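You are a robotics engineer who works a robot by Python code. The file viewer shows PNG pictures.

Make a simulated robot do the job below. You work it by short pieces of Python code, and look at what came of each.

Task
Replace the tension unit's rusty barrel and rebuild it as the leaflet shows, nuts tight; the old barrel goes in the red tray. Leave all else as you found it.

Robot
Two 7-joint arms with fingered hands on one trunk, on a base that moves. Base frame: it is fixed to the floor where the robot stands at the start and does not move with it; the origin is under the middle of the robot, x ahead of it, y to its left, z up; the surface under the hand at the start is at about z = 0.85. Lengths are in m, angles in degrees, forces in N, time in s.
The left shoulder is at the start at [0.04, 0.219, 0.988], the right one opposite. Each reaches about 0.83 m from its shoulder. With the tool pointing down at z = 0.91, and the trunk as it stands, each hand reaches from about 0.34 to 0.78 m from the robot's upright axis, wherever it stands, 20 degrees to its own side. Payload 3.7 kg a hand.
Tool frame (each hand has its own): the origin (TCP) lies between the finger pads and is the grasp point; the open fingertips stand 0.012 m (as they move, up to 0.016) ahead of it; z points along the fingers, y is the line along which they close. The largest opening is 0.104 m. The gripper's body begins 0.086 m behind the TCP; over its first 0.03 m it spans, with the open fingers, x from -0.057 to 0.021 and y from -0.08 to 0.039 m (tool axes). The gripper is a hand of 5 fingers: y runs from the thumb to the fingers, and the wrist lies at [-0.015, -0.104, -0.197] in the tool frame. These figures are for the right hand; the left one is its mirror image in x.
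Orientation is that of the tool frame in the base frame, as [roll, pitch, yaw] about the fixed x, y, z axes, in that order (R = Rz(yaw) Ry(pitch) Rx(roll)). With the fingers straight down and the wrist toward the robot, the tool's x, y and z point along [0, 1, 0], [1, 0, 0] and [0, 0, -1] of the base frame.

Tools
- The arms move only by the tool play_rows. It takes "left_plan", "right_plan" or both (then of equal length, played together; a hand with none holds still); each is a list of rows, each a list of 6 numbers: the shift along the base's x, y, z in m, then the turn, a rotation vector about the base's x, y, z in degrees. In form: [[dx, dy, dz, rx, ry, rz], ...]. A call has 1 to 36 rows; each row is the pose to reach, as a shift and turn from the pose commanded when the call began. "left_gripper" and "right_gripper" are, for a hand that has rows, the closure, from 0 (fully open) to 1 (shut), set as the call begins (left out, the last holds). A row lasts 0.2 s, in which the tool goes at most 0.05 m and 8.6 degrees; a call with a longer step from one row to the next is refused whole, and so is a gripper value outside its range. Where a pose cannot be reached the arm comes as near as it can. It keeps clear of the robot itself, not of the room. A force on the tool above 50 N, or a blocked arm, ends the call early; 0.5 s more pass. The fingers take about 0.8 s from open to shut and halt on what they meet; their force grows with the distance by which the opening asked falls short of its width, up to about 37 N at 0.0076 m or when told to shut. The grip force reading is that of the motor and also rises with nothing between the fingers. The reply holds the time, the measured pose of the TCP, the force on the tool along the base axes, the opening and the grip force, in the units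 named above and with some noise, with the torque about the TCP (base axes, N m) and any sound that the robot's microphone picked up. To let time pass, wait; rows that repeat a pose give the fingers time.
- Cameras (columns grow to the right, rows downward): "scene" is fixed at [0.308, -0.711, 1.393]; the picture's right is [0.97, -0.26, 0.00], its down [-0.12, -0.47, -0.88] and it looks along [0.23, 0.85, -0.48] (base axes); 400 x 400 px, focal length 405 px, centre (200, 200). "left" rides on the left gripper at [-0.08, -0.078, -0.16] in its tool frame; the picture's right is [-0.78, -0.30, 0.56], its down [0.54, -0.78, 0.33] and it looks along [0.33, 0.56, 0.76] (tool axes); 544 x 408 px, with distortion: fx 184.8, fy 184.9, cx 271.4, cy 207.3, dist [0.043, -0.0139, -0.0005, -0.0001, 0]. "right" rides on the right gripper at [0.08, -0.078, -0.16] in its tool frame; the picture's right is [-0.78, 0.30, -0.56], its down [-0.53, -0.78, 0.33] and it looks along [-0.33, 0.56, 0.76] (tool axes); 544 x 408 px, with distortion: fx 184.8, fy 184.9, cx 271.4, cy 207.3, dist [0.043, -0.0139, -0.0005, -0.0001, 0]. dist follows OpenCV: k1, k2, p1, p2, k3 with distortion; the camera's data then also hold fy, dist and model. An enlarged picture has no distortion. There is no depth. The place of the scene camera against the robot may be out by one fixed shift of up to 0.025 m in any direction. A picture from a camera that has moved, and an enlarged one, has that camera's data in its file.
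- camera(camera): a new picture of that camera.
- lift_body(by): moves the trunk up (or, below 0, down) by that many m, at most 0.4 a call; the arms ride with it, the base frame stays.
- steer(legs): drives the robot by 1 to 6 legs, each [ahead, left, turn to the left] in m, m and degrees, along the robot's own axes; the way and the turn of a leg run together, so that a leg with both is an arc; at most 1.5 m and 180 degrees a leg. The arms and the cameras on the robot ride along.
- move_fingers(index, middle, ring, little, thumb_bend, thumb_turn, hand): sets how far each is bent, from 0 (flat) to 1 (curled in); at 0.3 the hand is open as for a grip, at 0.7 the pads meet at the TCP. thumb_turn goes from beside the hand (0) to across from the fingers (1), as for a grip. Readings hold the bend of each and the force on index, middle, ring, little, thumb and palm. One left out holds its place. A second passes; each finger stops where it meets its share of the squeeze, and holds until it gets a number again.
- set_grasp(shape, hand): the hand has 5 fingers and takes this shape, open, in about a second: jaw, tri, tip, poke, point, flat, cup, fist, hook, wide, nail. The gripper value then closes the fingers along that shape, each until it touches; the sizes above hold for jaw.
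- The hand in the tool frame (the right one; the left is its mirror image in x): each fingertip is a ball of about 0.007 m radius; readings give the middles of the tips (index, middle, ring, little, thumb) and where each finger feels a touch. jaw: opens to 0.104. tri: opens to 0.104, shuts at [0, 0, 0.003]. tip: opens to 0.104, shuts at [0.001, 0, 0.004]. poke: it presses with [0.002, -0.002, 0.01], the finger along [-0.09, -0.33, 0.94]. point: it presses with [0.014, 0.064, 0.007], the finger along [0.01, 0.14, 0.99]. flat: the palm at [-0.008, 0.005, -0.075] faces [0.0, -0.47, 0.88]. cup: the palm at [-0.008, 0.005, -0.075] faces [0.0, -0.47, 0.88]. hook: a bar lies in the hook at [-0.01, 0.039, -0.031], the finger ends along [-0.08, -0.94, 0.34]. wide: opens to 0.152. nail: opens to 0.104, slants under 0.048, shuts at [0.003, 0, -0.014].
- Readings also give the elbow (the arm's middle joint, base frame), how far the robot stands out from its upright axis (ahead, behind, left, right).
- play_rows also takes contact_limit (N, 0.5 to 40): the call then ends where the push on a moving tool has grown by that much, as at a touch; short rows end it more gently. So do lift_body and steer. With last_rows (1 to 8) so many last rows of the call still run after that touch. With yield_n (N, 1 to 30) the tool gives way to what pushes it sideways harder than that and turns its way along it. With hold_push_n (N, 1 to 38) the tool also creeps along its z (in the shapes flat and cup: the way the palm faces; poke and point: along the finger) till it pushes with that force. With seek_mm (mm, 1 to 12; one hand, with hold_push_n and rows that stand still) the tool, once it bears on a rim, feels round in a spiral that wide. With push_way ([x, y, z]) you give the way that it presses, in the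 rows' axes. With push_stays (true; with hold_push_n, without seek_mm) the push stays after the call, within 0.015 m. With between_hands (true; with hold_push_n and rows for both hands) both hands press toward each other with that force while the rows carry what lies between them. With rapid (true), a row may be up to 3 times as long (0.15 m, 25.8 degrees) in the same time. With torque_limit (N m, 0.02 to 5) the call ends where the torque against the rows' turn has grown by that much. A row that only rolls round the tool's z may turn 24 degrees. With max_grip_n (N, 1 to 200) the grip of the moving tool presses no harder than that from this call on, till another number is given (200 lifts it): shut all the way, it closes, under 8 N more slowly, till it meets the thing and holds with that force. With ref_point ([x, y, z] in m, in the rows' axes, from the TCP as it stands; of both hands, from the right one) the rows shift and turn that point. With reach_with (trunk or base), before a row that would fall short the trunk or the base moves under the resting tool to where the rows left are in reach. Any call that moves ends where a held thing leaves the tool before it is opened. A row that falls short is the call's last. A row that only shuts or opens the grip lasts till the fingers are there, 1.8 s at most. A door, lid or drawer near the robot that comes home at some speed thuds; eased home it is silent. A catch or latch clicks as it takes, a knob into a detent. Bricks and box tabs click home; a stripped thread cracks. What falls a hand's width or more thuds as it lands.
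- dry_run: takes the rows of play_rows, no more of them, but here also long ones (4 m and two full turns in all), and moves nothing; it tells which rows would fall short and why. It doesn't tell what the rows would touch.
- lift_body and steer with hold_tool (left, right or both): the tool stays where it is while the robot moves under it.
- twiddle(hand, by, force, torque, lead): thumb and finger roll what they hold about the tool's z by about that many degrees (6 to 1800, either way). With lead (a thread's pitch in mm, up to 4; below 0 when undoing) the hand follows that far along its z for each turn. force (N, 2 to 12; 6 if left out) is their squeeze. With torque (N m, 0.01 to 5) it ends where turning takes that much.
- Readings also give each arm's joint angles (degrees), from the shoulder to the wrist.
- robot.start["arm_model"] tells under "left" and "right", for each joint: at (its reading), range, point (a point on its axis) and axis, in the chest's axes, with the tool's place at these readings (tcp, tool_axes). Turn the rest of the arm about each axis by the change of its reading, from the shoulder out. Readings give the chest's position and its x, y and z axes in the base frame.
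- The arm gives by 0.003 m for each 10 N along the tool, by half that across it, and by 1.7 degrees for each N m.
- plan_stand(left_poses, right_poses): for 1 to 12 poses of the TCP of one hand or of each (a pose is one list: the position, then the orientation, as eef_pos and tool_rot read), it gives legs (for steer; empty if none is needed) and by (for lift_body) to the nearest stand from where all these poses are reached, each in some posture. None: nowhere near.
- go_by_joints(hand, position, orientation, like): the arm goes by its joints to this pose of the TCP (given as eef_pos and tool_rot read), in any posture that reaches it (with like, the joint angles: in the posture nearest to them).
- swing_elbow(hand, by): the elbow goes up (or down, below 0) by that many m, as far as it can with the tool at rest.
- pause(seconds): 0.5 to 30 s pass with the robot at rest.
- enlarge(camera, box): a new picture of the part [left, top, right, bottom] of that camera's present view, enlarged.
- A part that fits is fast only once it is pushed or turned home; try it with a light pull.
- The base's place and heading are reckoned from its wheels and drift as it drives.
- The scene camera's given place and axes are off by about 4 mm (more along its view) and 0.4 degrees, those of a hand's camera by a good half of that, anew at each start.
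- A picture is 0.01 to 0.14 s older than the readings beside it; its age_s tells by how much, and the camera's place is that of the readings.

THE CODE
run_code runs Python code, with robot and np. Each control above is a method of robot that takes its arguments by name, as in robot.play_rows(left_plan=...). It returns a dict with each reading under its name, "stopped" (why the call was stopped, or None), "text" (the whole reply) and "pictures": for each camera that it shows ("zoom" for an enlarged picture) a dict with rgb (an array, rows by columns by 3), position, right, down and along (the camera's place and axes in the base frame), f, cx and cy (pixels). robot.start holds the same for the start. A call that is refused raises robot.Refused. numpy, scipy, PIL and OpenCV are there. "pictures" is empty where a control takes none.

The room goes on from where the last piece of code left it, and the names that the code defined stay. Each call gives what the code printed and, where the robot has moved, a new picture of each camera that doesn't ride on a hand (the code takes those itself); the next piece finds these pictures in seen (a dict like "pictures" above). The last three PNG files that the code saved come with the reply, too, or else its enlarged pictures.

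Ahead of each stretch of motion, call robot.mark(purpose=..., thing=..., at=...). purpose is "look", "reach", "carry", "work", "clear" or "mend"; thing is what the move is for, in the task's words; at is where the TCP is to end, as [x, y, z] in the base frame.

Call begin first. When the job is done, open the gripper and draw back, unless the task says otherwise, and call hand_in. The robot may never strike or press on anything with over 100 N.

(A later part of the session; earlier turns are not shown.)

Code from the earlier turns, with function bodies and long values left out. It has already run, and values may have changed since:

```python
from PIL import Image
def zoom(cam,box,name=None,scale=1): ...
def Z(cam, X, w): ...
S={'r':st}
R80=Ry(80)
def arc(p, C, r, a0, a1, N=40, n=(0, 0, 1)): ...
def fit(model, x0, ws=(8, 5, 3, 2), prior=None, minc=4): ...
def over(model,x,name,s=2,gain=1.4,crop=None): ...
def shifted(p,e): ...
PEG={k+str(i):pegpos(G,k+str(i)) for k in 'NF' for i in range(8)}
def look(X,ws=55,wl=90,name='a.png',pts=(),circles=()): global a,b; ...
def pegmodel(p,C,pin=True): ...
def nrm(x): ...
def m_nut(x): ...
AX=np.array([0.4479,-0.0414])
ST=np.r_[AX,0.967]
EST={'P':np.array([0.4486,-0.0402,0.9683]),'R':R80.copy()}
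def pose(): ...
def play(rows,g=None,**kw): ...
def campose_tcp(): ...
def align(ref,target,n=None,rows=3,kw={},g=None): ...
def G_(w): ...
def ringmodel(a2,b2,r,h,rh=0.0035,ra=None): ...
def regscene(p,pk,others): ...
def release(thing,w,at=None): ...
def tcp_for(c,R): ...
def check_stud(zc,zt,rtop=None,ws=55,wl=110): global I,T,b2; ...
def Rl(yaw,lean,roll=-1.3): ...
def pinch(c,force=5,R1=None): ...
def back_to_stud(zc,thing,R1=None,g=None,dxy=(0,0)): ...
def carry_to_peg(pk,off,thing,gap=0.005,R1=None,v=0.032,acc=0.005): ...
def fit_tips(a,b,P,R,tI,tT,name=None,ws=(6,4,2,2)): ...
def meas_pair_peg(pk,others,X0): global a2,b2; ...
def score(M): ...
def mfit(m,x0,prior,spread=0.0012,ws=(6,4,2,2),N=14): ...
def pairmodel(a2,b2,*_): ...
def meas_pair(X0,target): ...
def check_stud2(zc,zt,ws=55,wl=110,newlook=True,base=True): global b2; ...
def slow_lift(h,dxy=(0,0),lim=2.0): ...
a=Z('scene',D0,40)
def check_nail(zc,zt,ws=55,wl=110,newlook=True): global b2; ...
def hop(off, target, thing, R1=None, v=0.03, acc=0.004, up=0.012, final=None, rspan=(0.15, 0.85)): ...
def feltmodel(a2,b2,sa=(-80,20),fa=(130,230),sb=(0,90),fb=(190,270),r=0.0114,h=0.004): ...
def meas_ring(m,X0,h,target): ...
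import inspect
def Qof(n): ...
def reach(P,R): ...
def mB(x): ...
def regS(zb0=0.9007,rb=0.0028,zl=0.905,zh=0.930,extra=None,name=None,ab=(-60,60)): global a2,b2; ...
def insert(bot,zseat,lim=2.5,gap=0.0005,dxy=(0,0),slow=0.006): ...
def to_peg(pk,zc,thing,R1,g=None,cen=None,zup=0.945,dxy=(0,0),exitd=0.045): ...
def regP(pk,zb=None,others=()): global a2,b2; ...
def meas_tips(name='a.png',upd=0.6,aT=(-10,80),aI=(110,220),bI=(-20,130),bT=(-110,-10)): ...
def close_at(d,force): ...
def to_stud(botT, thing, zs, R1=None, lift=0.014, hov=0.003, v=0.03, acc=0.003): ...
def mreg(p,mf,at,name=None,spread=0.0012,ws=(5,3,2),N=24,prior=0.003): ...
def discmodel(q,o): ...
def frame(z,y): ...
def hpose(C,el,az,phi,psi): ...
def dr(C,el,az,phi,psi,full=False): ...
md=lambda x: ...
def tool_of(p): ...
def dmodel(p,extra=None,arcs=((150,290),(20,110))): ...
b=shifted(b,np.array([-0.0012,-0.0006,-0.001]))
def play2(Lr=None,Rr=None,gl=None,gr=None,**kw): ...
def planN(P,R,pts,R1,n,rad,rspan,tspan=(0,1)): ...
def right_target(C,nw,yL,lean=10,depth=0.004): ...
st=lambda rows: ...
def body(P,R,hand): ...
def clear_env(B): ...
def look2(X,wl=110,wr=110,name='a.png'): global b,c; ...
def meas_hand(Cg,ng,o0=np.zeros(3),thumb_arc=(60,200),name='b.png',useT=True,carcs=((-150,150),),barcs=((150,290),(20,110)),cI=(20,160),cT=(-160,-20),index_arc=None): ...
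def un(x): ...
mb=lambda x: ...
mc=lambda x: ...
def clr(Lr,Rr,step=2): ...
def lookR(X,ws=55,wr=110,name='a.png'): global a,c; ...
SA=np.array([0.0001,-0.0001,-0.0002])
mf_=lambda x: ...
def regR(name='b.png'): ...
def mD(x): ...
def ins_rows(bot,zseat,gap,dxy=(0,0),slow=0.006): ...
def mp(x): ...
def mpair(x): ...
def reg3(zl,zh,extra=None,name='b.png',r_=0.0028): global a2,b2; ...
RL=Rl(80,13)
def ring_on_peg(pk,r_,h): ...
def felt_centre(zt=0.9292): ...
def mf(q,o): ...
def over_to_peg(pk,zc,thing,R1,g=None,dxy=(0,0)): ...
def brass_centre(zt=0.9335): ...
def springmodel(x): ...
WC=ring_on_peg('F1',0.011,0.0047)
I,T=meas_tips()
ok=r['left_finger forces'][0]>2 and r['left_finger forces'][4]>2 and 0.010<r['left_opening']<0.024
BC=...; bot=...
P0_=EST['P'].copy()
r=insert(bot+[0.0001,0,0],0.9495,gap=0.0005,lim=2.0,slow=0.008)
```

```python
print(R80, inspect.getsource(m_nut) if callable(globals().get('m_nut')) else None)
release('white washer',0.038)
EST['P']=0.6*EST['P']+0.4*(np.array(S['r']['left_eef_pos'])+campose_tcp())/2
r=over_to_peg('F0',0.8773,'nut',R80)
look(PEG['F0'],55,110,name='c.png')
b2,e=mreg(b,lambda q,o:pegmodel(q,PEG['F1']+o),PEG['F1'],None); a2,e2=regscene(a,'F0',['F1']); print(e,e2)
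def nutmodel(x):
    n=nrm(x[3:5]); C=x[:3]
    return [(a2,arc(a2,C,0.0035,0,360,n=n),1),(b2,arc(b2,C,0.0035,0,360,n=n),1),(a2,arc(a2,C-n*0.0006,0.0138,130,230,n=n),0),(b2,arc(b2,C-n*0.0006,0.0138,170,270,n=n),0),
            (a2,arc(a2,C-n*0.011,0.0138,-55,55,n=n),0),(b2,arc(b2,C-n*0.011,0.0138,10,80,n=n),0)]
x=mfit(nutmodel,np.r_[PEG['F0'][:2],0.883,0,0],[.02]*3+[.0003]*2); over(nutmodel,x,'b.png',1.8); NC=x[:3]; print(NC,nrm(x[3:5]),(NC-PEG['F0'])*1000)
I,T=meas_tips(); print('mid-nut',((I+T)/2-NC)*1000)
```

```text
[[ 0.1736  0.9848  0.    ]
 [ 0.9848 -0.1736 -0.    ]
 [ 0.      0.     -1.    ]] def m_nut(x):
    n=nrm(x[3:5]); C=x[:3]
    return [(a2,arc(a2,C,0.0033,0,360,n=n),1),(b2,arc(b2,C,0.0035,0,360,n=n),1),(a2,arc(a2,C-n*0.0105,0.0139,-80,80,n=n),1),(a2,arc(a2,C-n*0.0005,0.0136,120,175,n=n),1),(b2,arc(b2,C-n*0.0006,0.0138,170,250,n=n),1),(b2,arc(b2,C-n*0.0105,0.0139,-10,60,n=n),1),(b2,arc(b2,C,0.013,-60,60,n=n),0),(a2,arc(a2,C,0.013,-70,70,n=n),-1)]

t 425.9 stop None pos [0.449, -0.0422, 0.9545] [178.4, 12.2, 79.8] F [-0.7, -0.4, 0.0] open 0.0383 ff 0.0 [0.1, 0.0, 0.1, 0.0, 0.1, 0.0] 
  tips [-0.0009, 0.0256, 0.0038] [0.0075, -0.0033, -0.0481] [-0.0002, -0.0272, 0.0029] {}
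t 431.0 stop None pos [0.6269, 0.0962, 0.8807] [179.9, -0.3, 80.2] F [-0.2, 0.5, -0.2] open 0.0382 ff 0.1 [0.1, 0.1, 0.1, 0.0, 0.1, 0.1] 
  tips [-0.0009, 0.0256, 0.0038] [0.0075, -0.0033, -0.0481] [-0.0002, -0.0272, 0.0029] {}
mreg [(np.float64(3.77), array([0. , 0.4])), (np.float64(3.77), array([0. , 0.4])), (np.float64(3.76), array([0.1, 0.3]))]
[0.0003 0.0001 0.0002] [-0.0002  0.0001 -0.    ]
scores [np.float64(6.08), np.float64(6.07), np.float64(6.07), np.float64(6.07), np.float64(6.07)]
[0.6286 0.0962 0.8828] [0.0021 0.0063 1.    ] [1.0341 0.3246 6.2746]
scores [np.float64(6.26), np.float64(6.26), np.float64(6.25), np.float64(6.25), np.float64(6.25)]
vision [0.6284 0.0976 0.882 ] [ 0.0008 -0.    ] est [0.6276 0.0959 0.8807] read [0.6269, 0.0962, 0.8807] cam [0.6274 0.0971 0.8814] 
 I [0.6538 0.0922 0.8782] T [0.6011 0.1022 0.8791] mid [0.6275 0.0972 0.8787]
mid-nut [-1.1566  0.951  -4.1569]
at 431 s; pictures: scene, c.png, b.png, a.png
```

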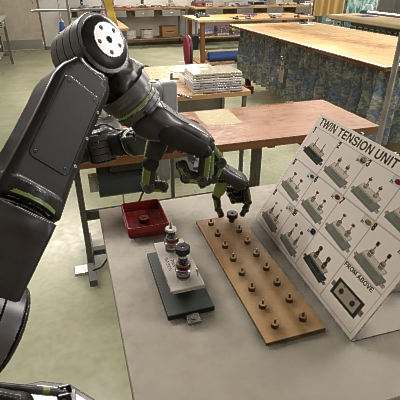

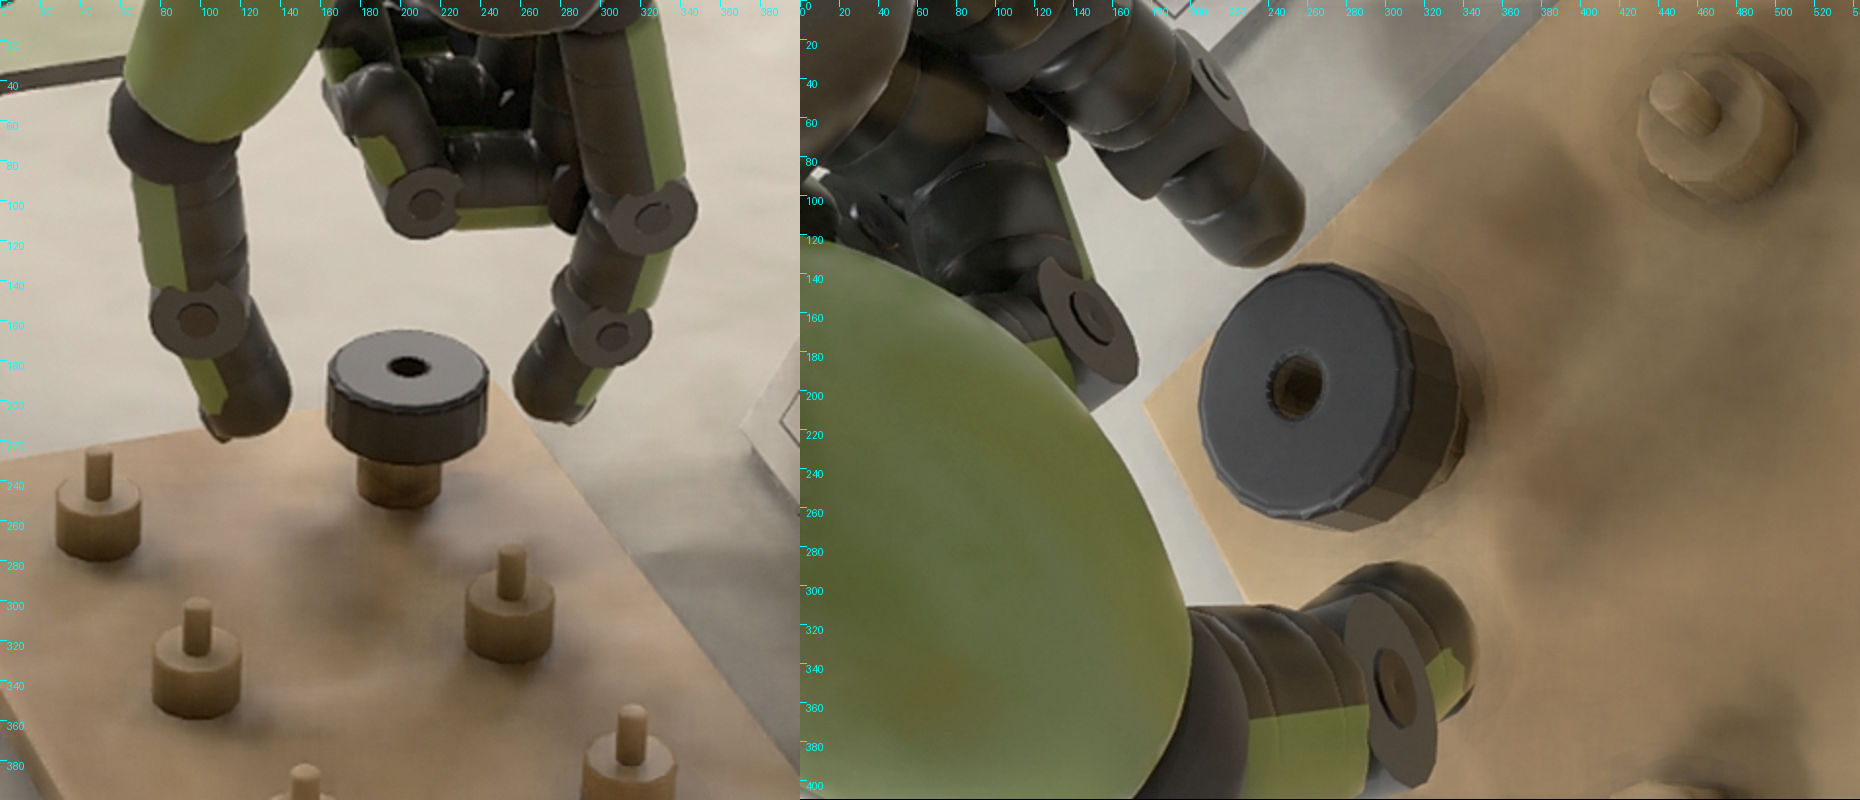

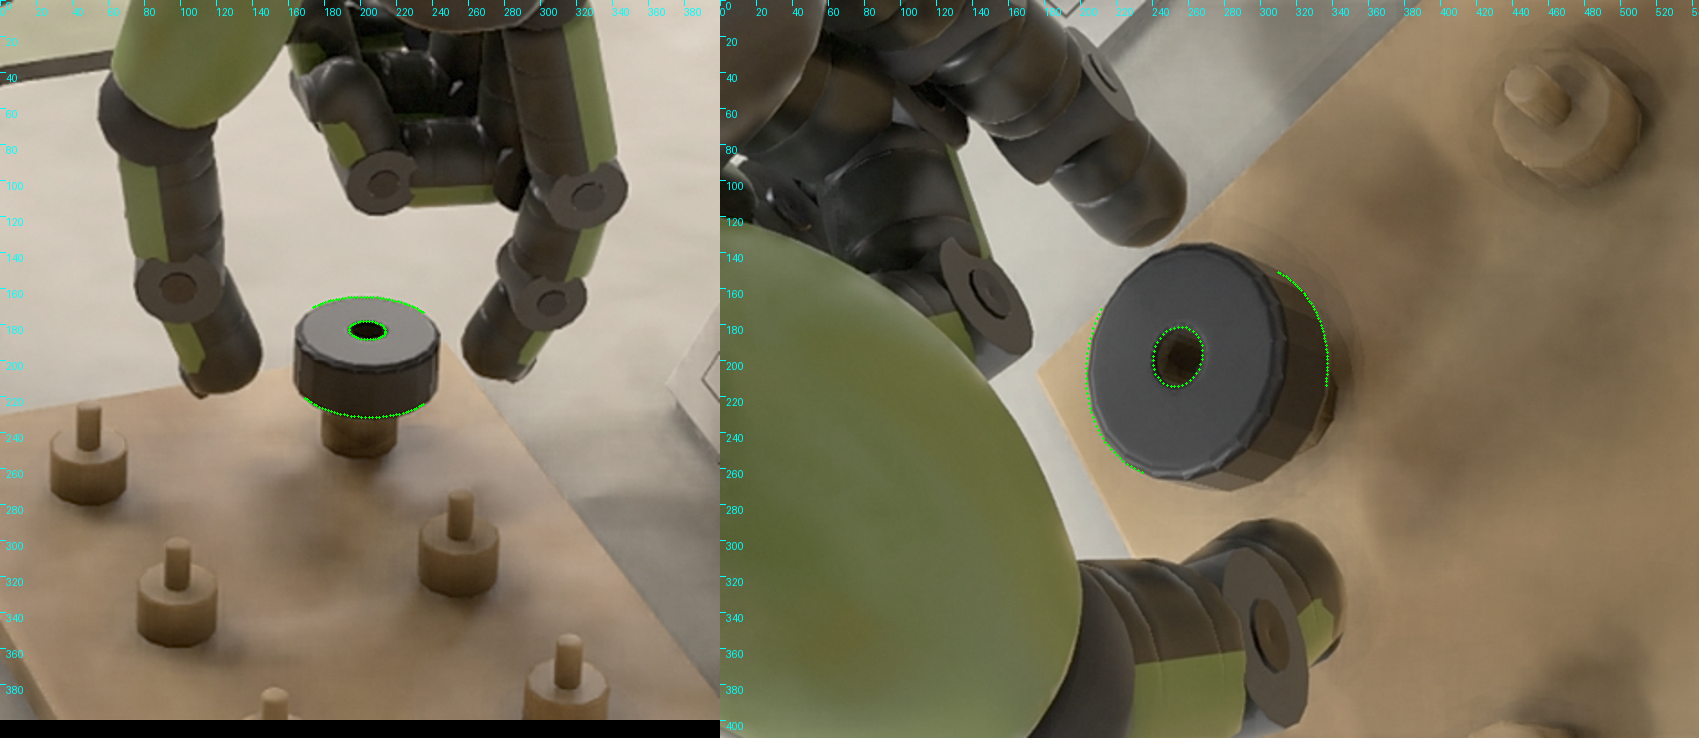

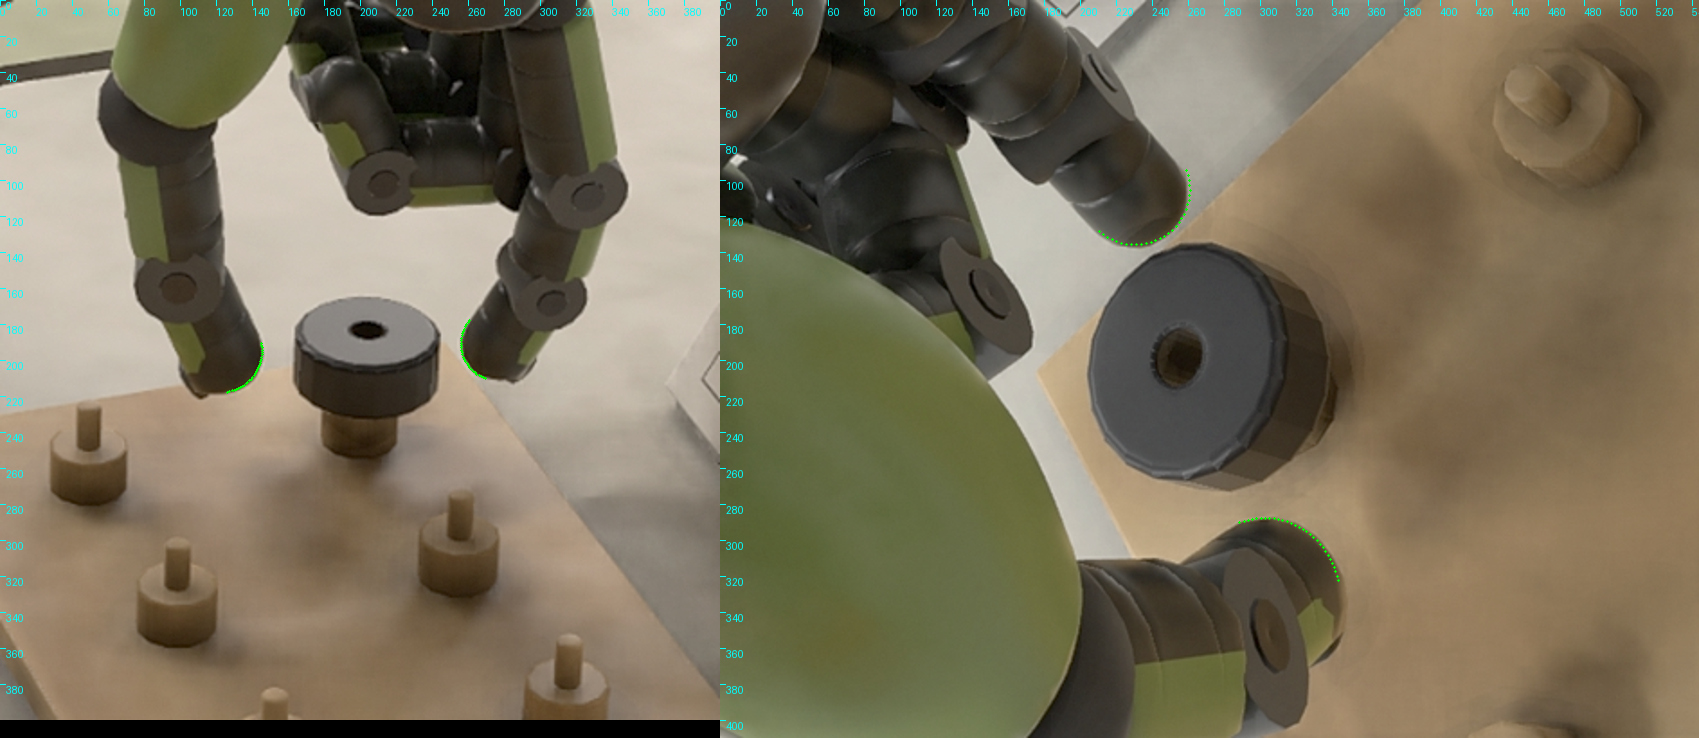

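```python
z1=zoom('scene',[258,115,400,257]); z2=zoom('scene',[258,200,400,342]); z3=Z('scene',np.r_[AX[0],-0.08,0.935],60)
for z_,n_ in((z1,'a.png'),(z2,'b.png'),(z3,'c.png')): Image.fromarray(z_['rgb']).resize((1000,1000),Image.LANCZOS).save(n_)
```

```text
at 431 s; pictures: a.png, b.png, c.png
```

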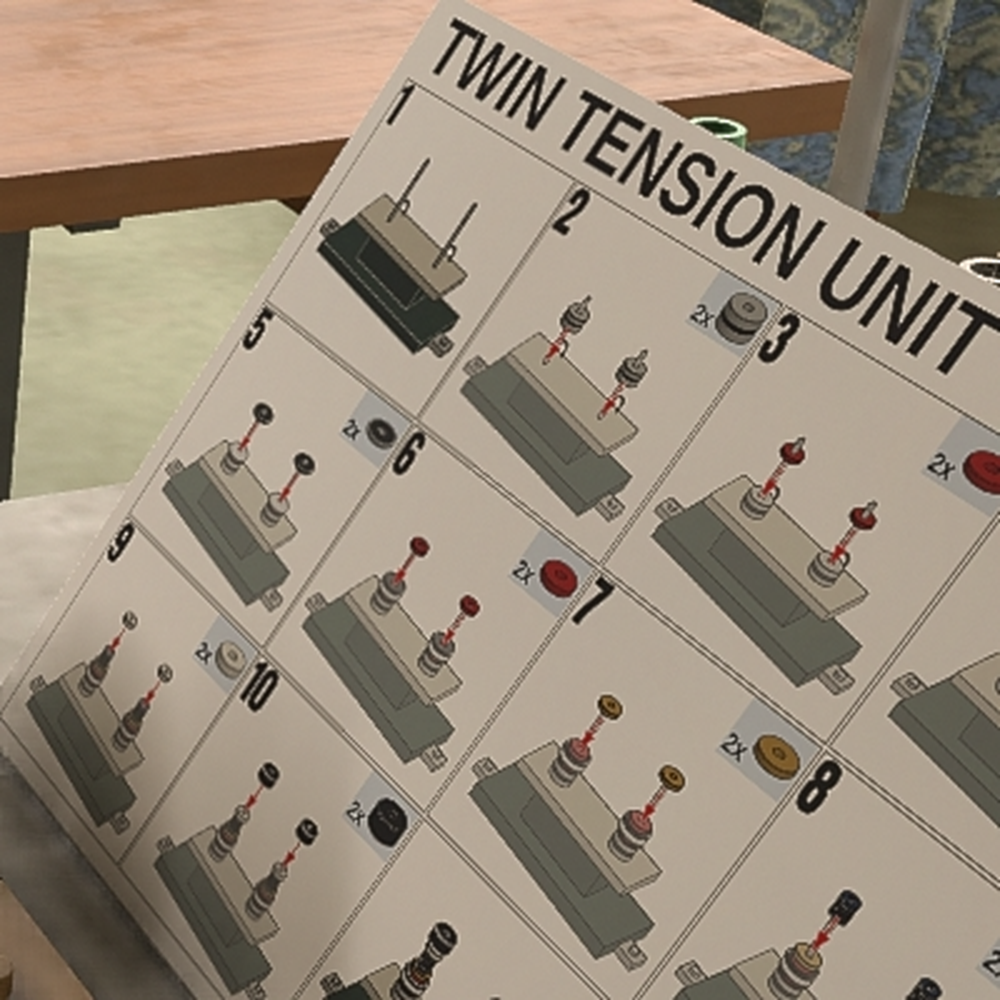

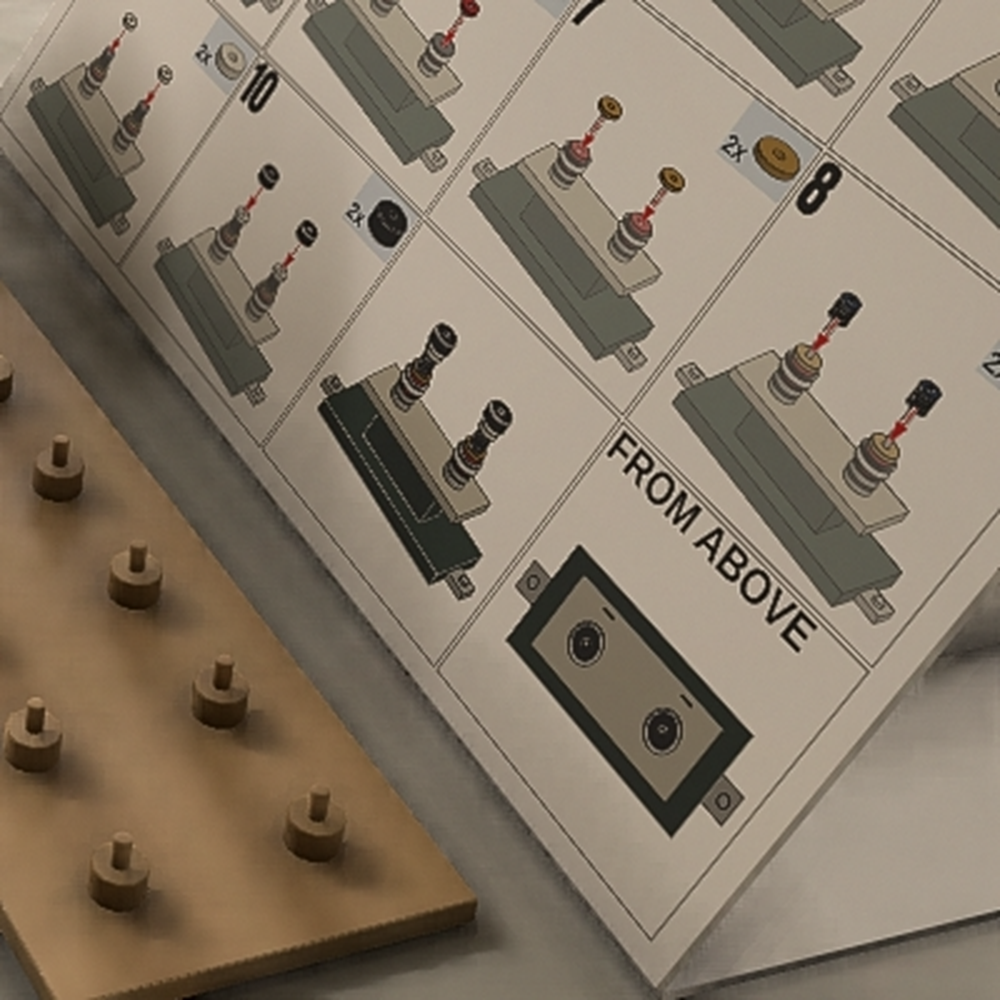

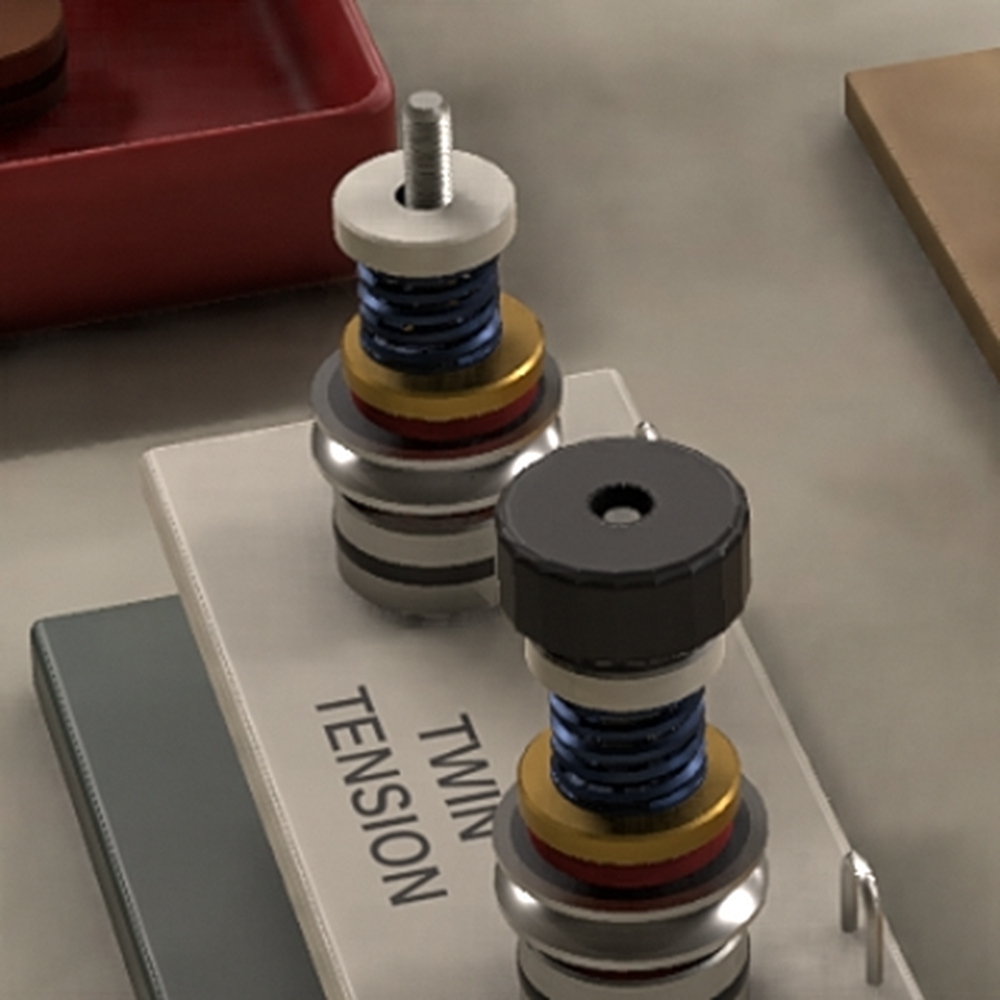

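```python
r=close_at(np.array([0.0006,-0.0008,-0.0013]),7)
ok=r['left_finger forces'][0]>2 and r['left_finger forces'][4]>2 and 0.018<r['left_opening']<0.03
if ok:
    P,R=pose(); botT=R.T@(np.r_[NC[:2],0.868]-P); print(botT)
    r=to_stud(botT,'nut',0.9545,hov=0.003)
    look(ST+[0,0,0.006],55,110,name='c.png'); a2=shifted(a,SA)
    def mfb(q,o):
        F=np.r_[BC,0]+o
        return [(q,arc(q,F+[0,0,0.9293],0.0123,-20,70),0)]
    b2,e=mreg(b,mfb,np.r_[AX,0.95],'b.png'); print(e)
    x=mfit(nutmodel,np.r_[AX,0.985,0,0],[.02]*3+[.002]*2); over(nutmodel,x,'a.png',1.8); n=nrm(x[3:5]); bot=x[:3]-0.015*n; print('bot',(bot-ST)*1000,n)
else: look(PEG['F0'],55,110)
```

```text
t 432.5 stop None pos [0.6283, 0.0951, 0.8796] [179.9, -0.3, 80.2] F [0.7, -0.7, 0.8] open 0.0226 ff 7.1 [7.1, 0.1, 0.1, 0.1, 7.1, 0.0] 
  tips [0.0003, 0.0167, 0.0037] [0.0079, -0.0042, -0.0532] [-0.0001, -0.0202, 0.0035] {'left_touch': [[0.0001, 0.0126, 0.0038], None, None, None, [0.0, -0.0145, 0.0029]]}
[-0.      0.0001  0.0123]
t 437.8 stop None pos [0.4476, -0.0428, 0.9812] [179.9, -0.4, 80.0] F [-0.2, -0.2, 0.3] open 0.0227 ff 7.1 [6.9, 0.1, 0.1, 0.0, 7.0, 0.1] 
  tips [0.0003, 0.0167, 0.0037] [0.008, -0.0032, -0.0589] [-0.0001, -0.0202, 0.0035] {'left_touch': [[-0.0003, 0.0128, 0.0047], None, None, None, [-0.0005, -0.014, 0.0027]]}
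mreg [(np.float64(6.32), array([0.8, 0.1])), (np.float64(6.32), array([0.9, 0.1])), (np.float64(6.32), array([0.9, 0.1]))]
[-0.0004  0.0007  0.    ]
scores [np.float64(6.21), np.float64(6.21), np.float64(6.21), np.float64(6.21), np.float64(6.21)]
bot [-1.7207 -0.3745  3.2065] [0.0139 0.0052 0.9999]
at 438 s; pictures: scene, c.png, b.png, a.png
```

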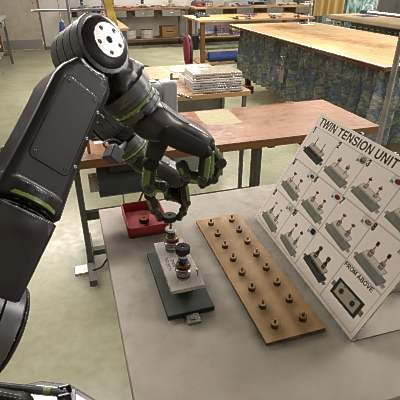

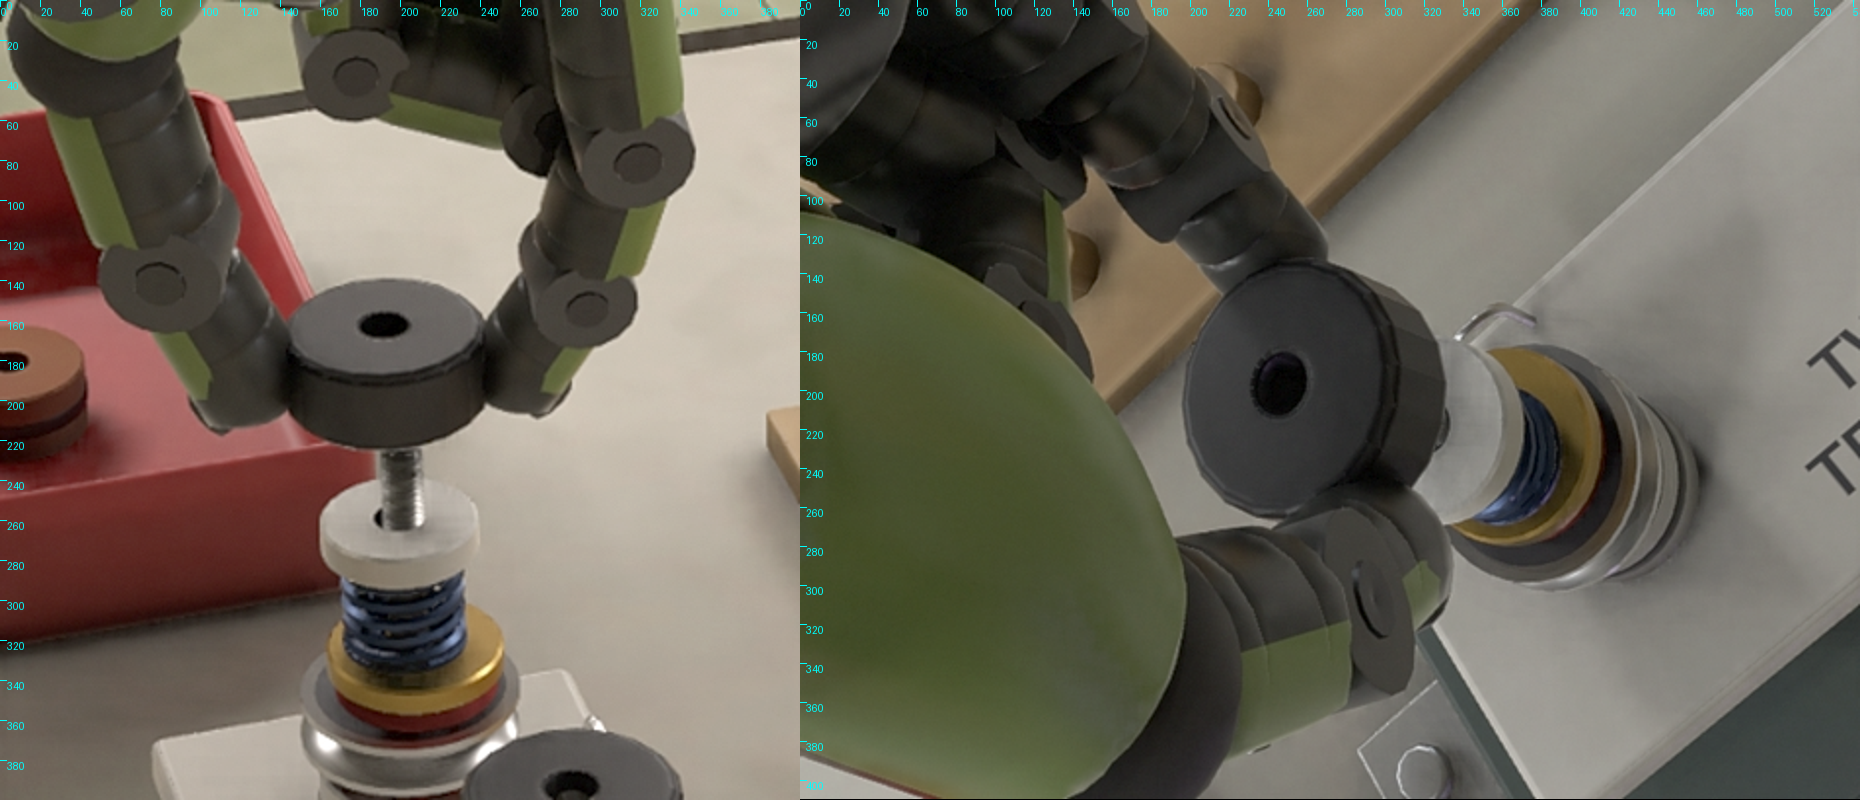

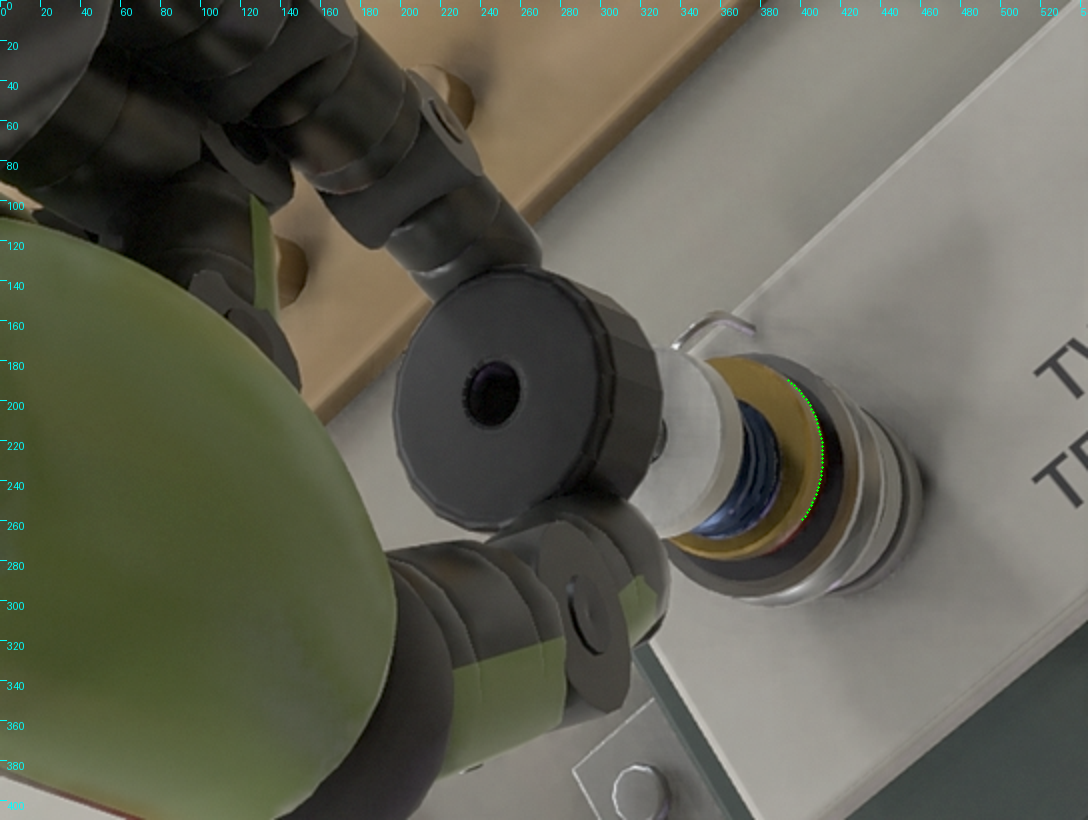

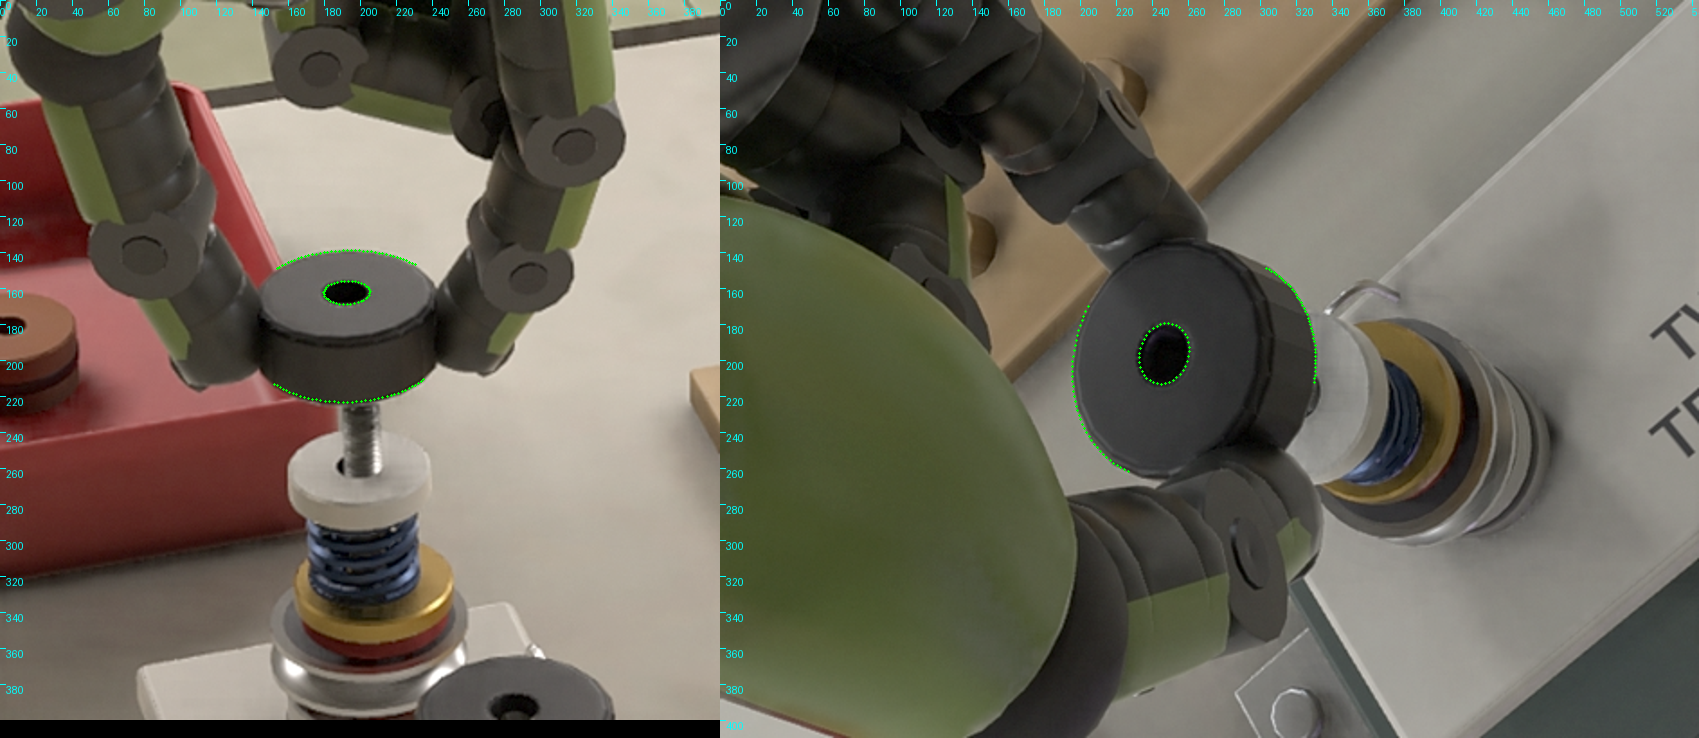

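```python
r=align(bot,ST+[0.0,0.0,0.001],None,rows=2)
look(ST+[0,0,0.006],55,110,name='c.png'); a2=shifted(a,SA)
b2,e=mreg(b,mfb,np.r_[AX,0.95],None); print(e)
x=mfit(nutmodel,np.r_[AX,0.983,0,0],[.02]*3+[.002]*2); over(nutmodel,x,'a.png',1.8); n=nrm(x[3:5]); bot=x[:3]-0.015*n; print('bot',(bot-ST)*1000,n,'top',(x[:3]-ST)*1000)
```

```text
t 438.5 stop None pos [0.4489, -0.0429, 0.9786] [-180.0, -0.4, 80.0] F [0.4, 0.1, -0.1] open 0.0227 ff 7.1 [6.9, 0.0, 0.0, 0.0, 6.9, 0.0] 
  tips [0.0003, 0.0167, 0.0037] [0.008, -0.0032, -0.0589] [-0.0001, -0.0202, 0.0035] {'left_touch': [[0.0, 0.0131, 0.004], None, None, None, [0.0001, -0.0136, 0.0029]]}
mreg [(np.float64(6.32), array([0.9, 0.8])), (np.float64(6.32), array([0.9, 0.8])), (np.float64(6.32), array([0.9, 0.8]))]
[0.     0.0011 0.0004]
scores [np.float64(6.22), np.float64(6.22), np.float64(6.22), np.float64(6.22), np.float64(6.22)]
bot [ 0.1033 -0.0583  0.7398] [0.0173 0.0033 0.9998] top [ 0.363  -0.0088 15.7375]
at 439 s; pictures: scene, c.png, a.png
```

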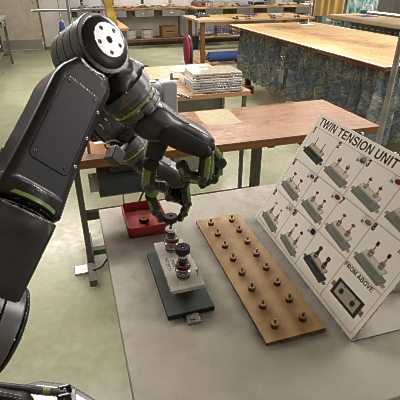

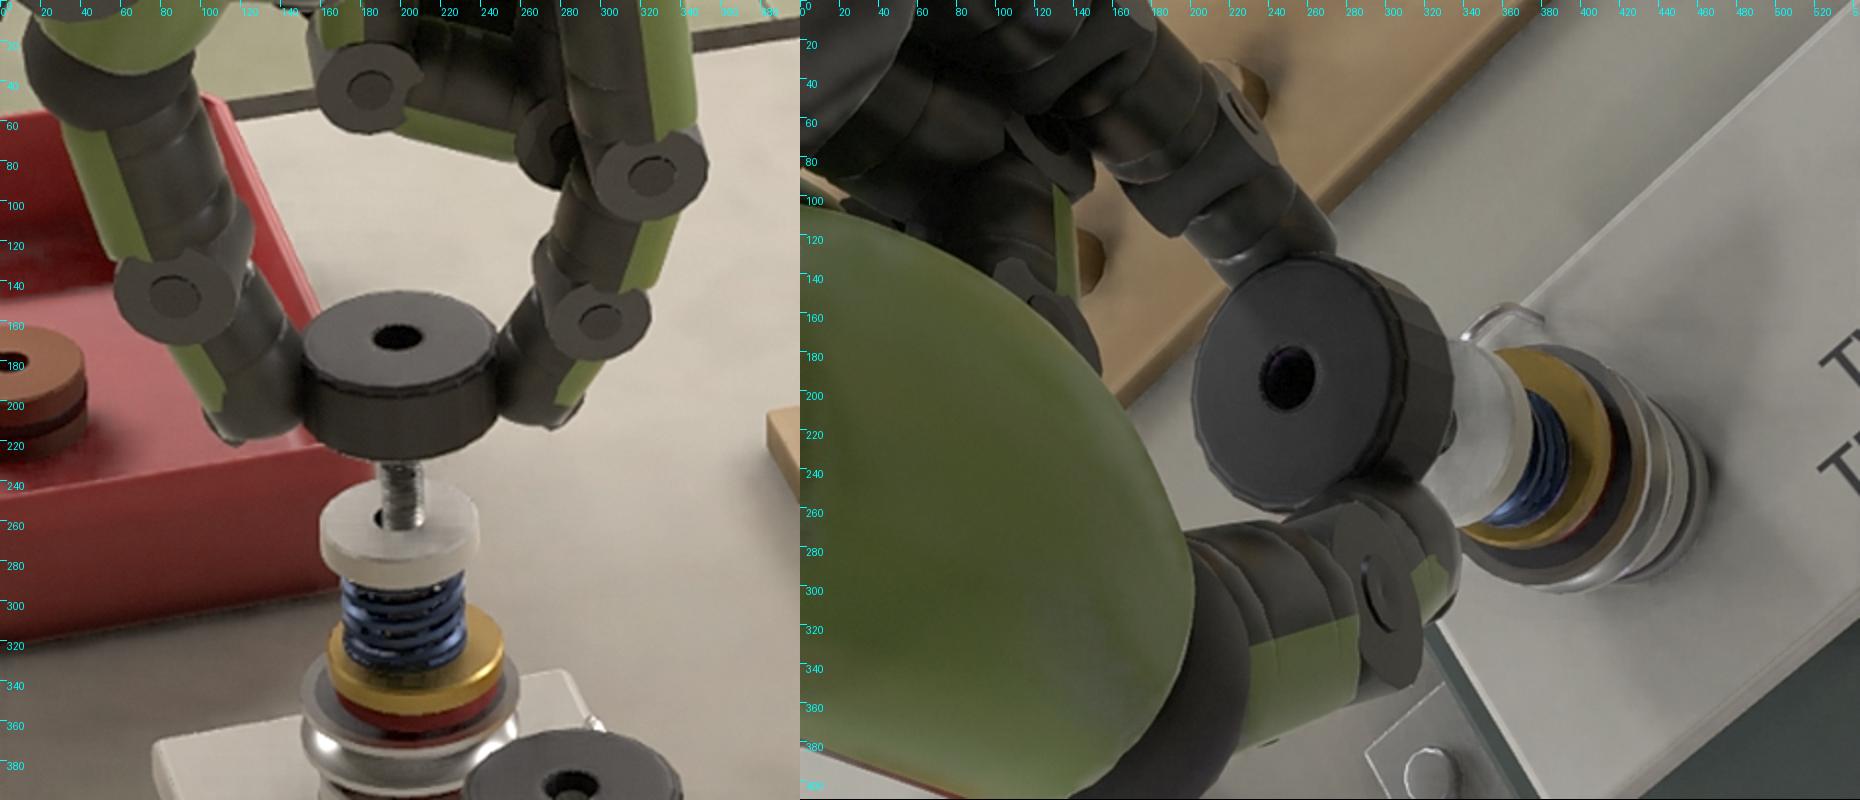

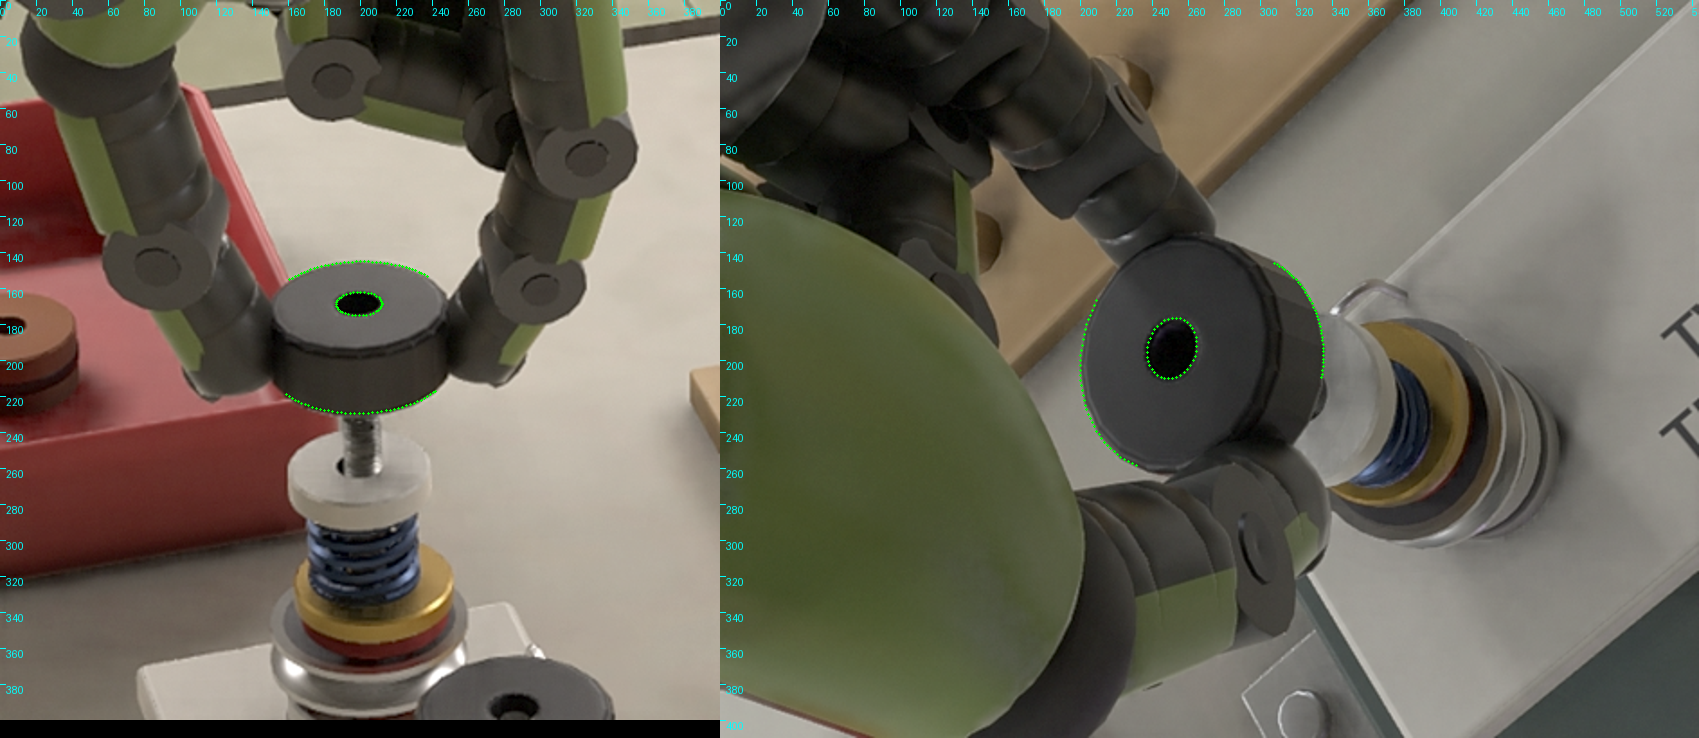

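```python
P0_=EST['P'].copy()
r=play([[-0.0002,0,-z,0,0,0] for z in (0.001,0.0025,0.004,0.0055,0.007,0.008,0.009,0.010,0.011)],contact_limit=3.0)
print(EST['P']-P0_)
def nut_now():
    global a2,b2
    look(ST+[0,0,0.0],55,110,name='c.png'); a2=shifted(a,SA)
    m=lambda x:[(a2,arc(a2,x[:3],0.0035,0,360),1),(a2,arc(a2,x[:3]-[0,0,0.0006],0.0138,130,230),0),(a2,arc(a2,x[:3]-[0,0,0.011],0.0138,-55,55),0)]
    mm=lambda y:m(np.r_[AX[0]+y[0],AX[1],y[1]])
    best=max((fit(mm,np.array([0,z0]),ws=(5,3,2)) for z0 in np.arange(0.968,0.9765,0.001)),key=lambda y:score(mm(y))); over(mm,best,'a.png',2); print('nut top z %.4f dx %.2f mm'%(best[1],best[0]*1000)); return best[1]
nut_now()
```

```text
t 440.7 stop None pos [0.4491, -0.0428, 0.9704] [179.9, -0.4, 80.0] F [-0.7, -0.8, 1.3] open 0.0226 ff 6.7 [7.0, 0.0, 0.0, 0.1, 7.1, 0.0] 
  tips [0.0003, 0.0167, 0.0037] [0.008, -0.0032, -0.0589] [-0.0001, -0.0202, 0.0035] {'left_touch': [[0.0003, 0.0127, 0.0041], None, None, None, [0.0002, -0.0138, 0.0034]]}
[-0.0002  0.     -0.011 ]
nut top z 0.9729 dx -0.08 mm
at 441 s; pictures: scene, c.png, a.png
```

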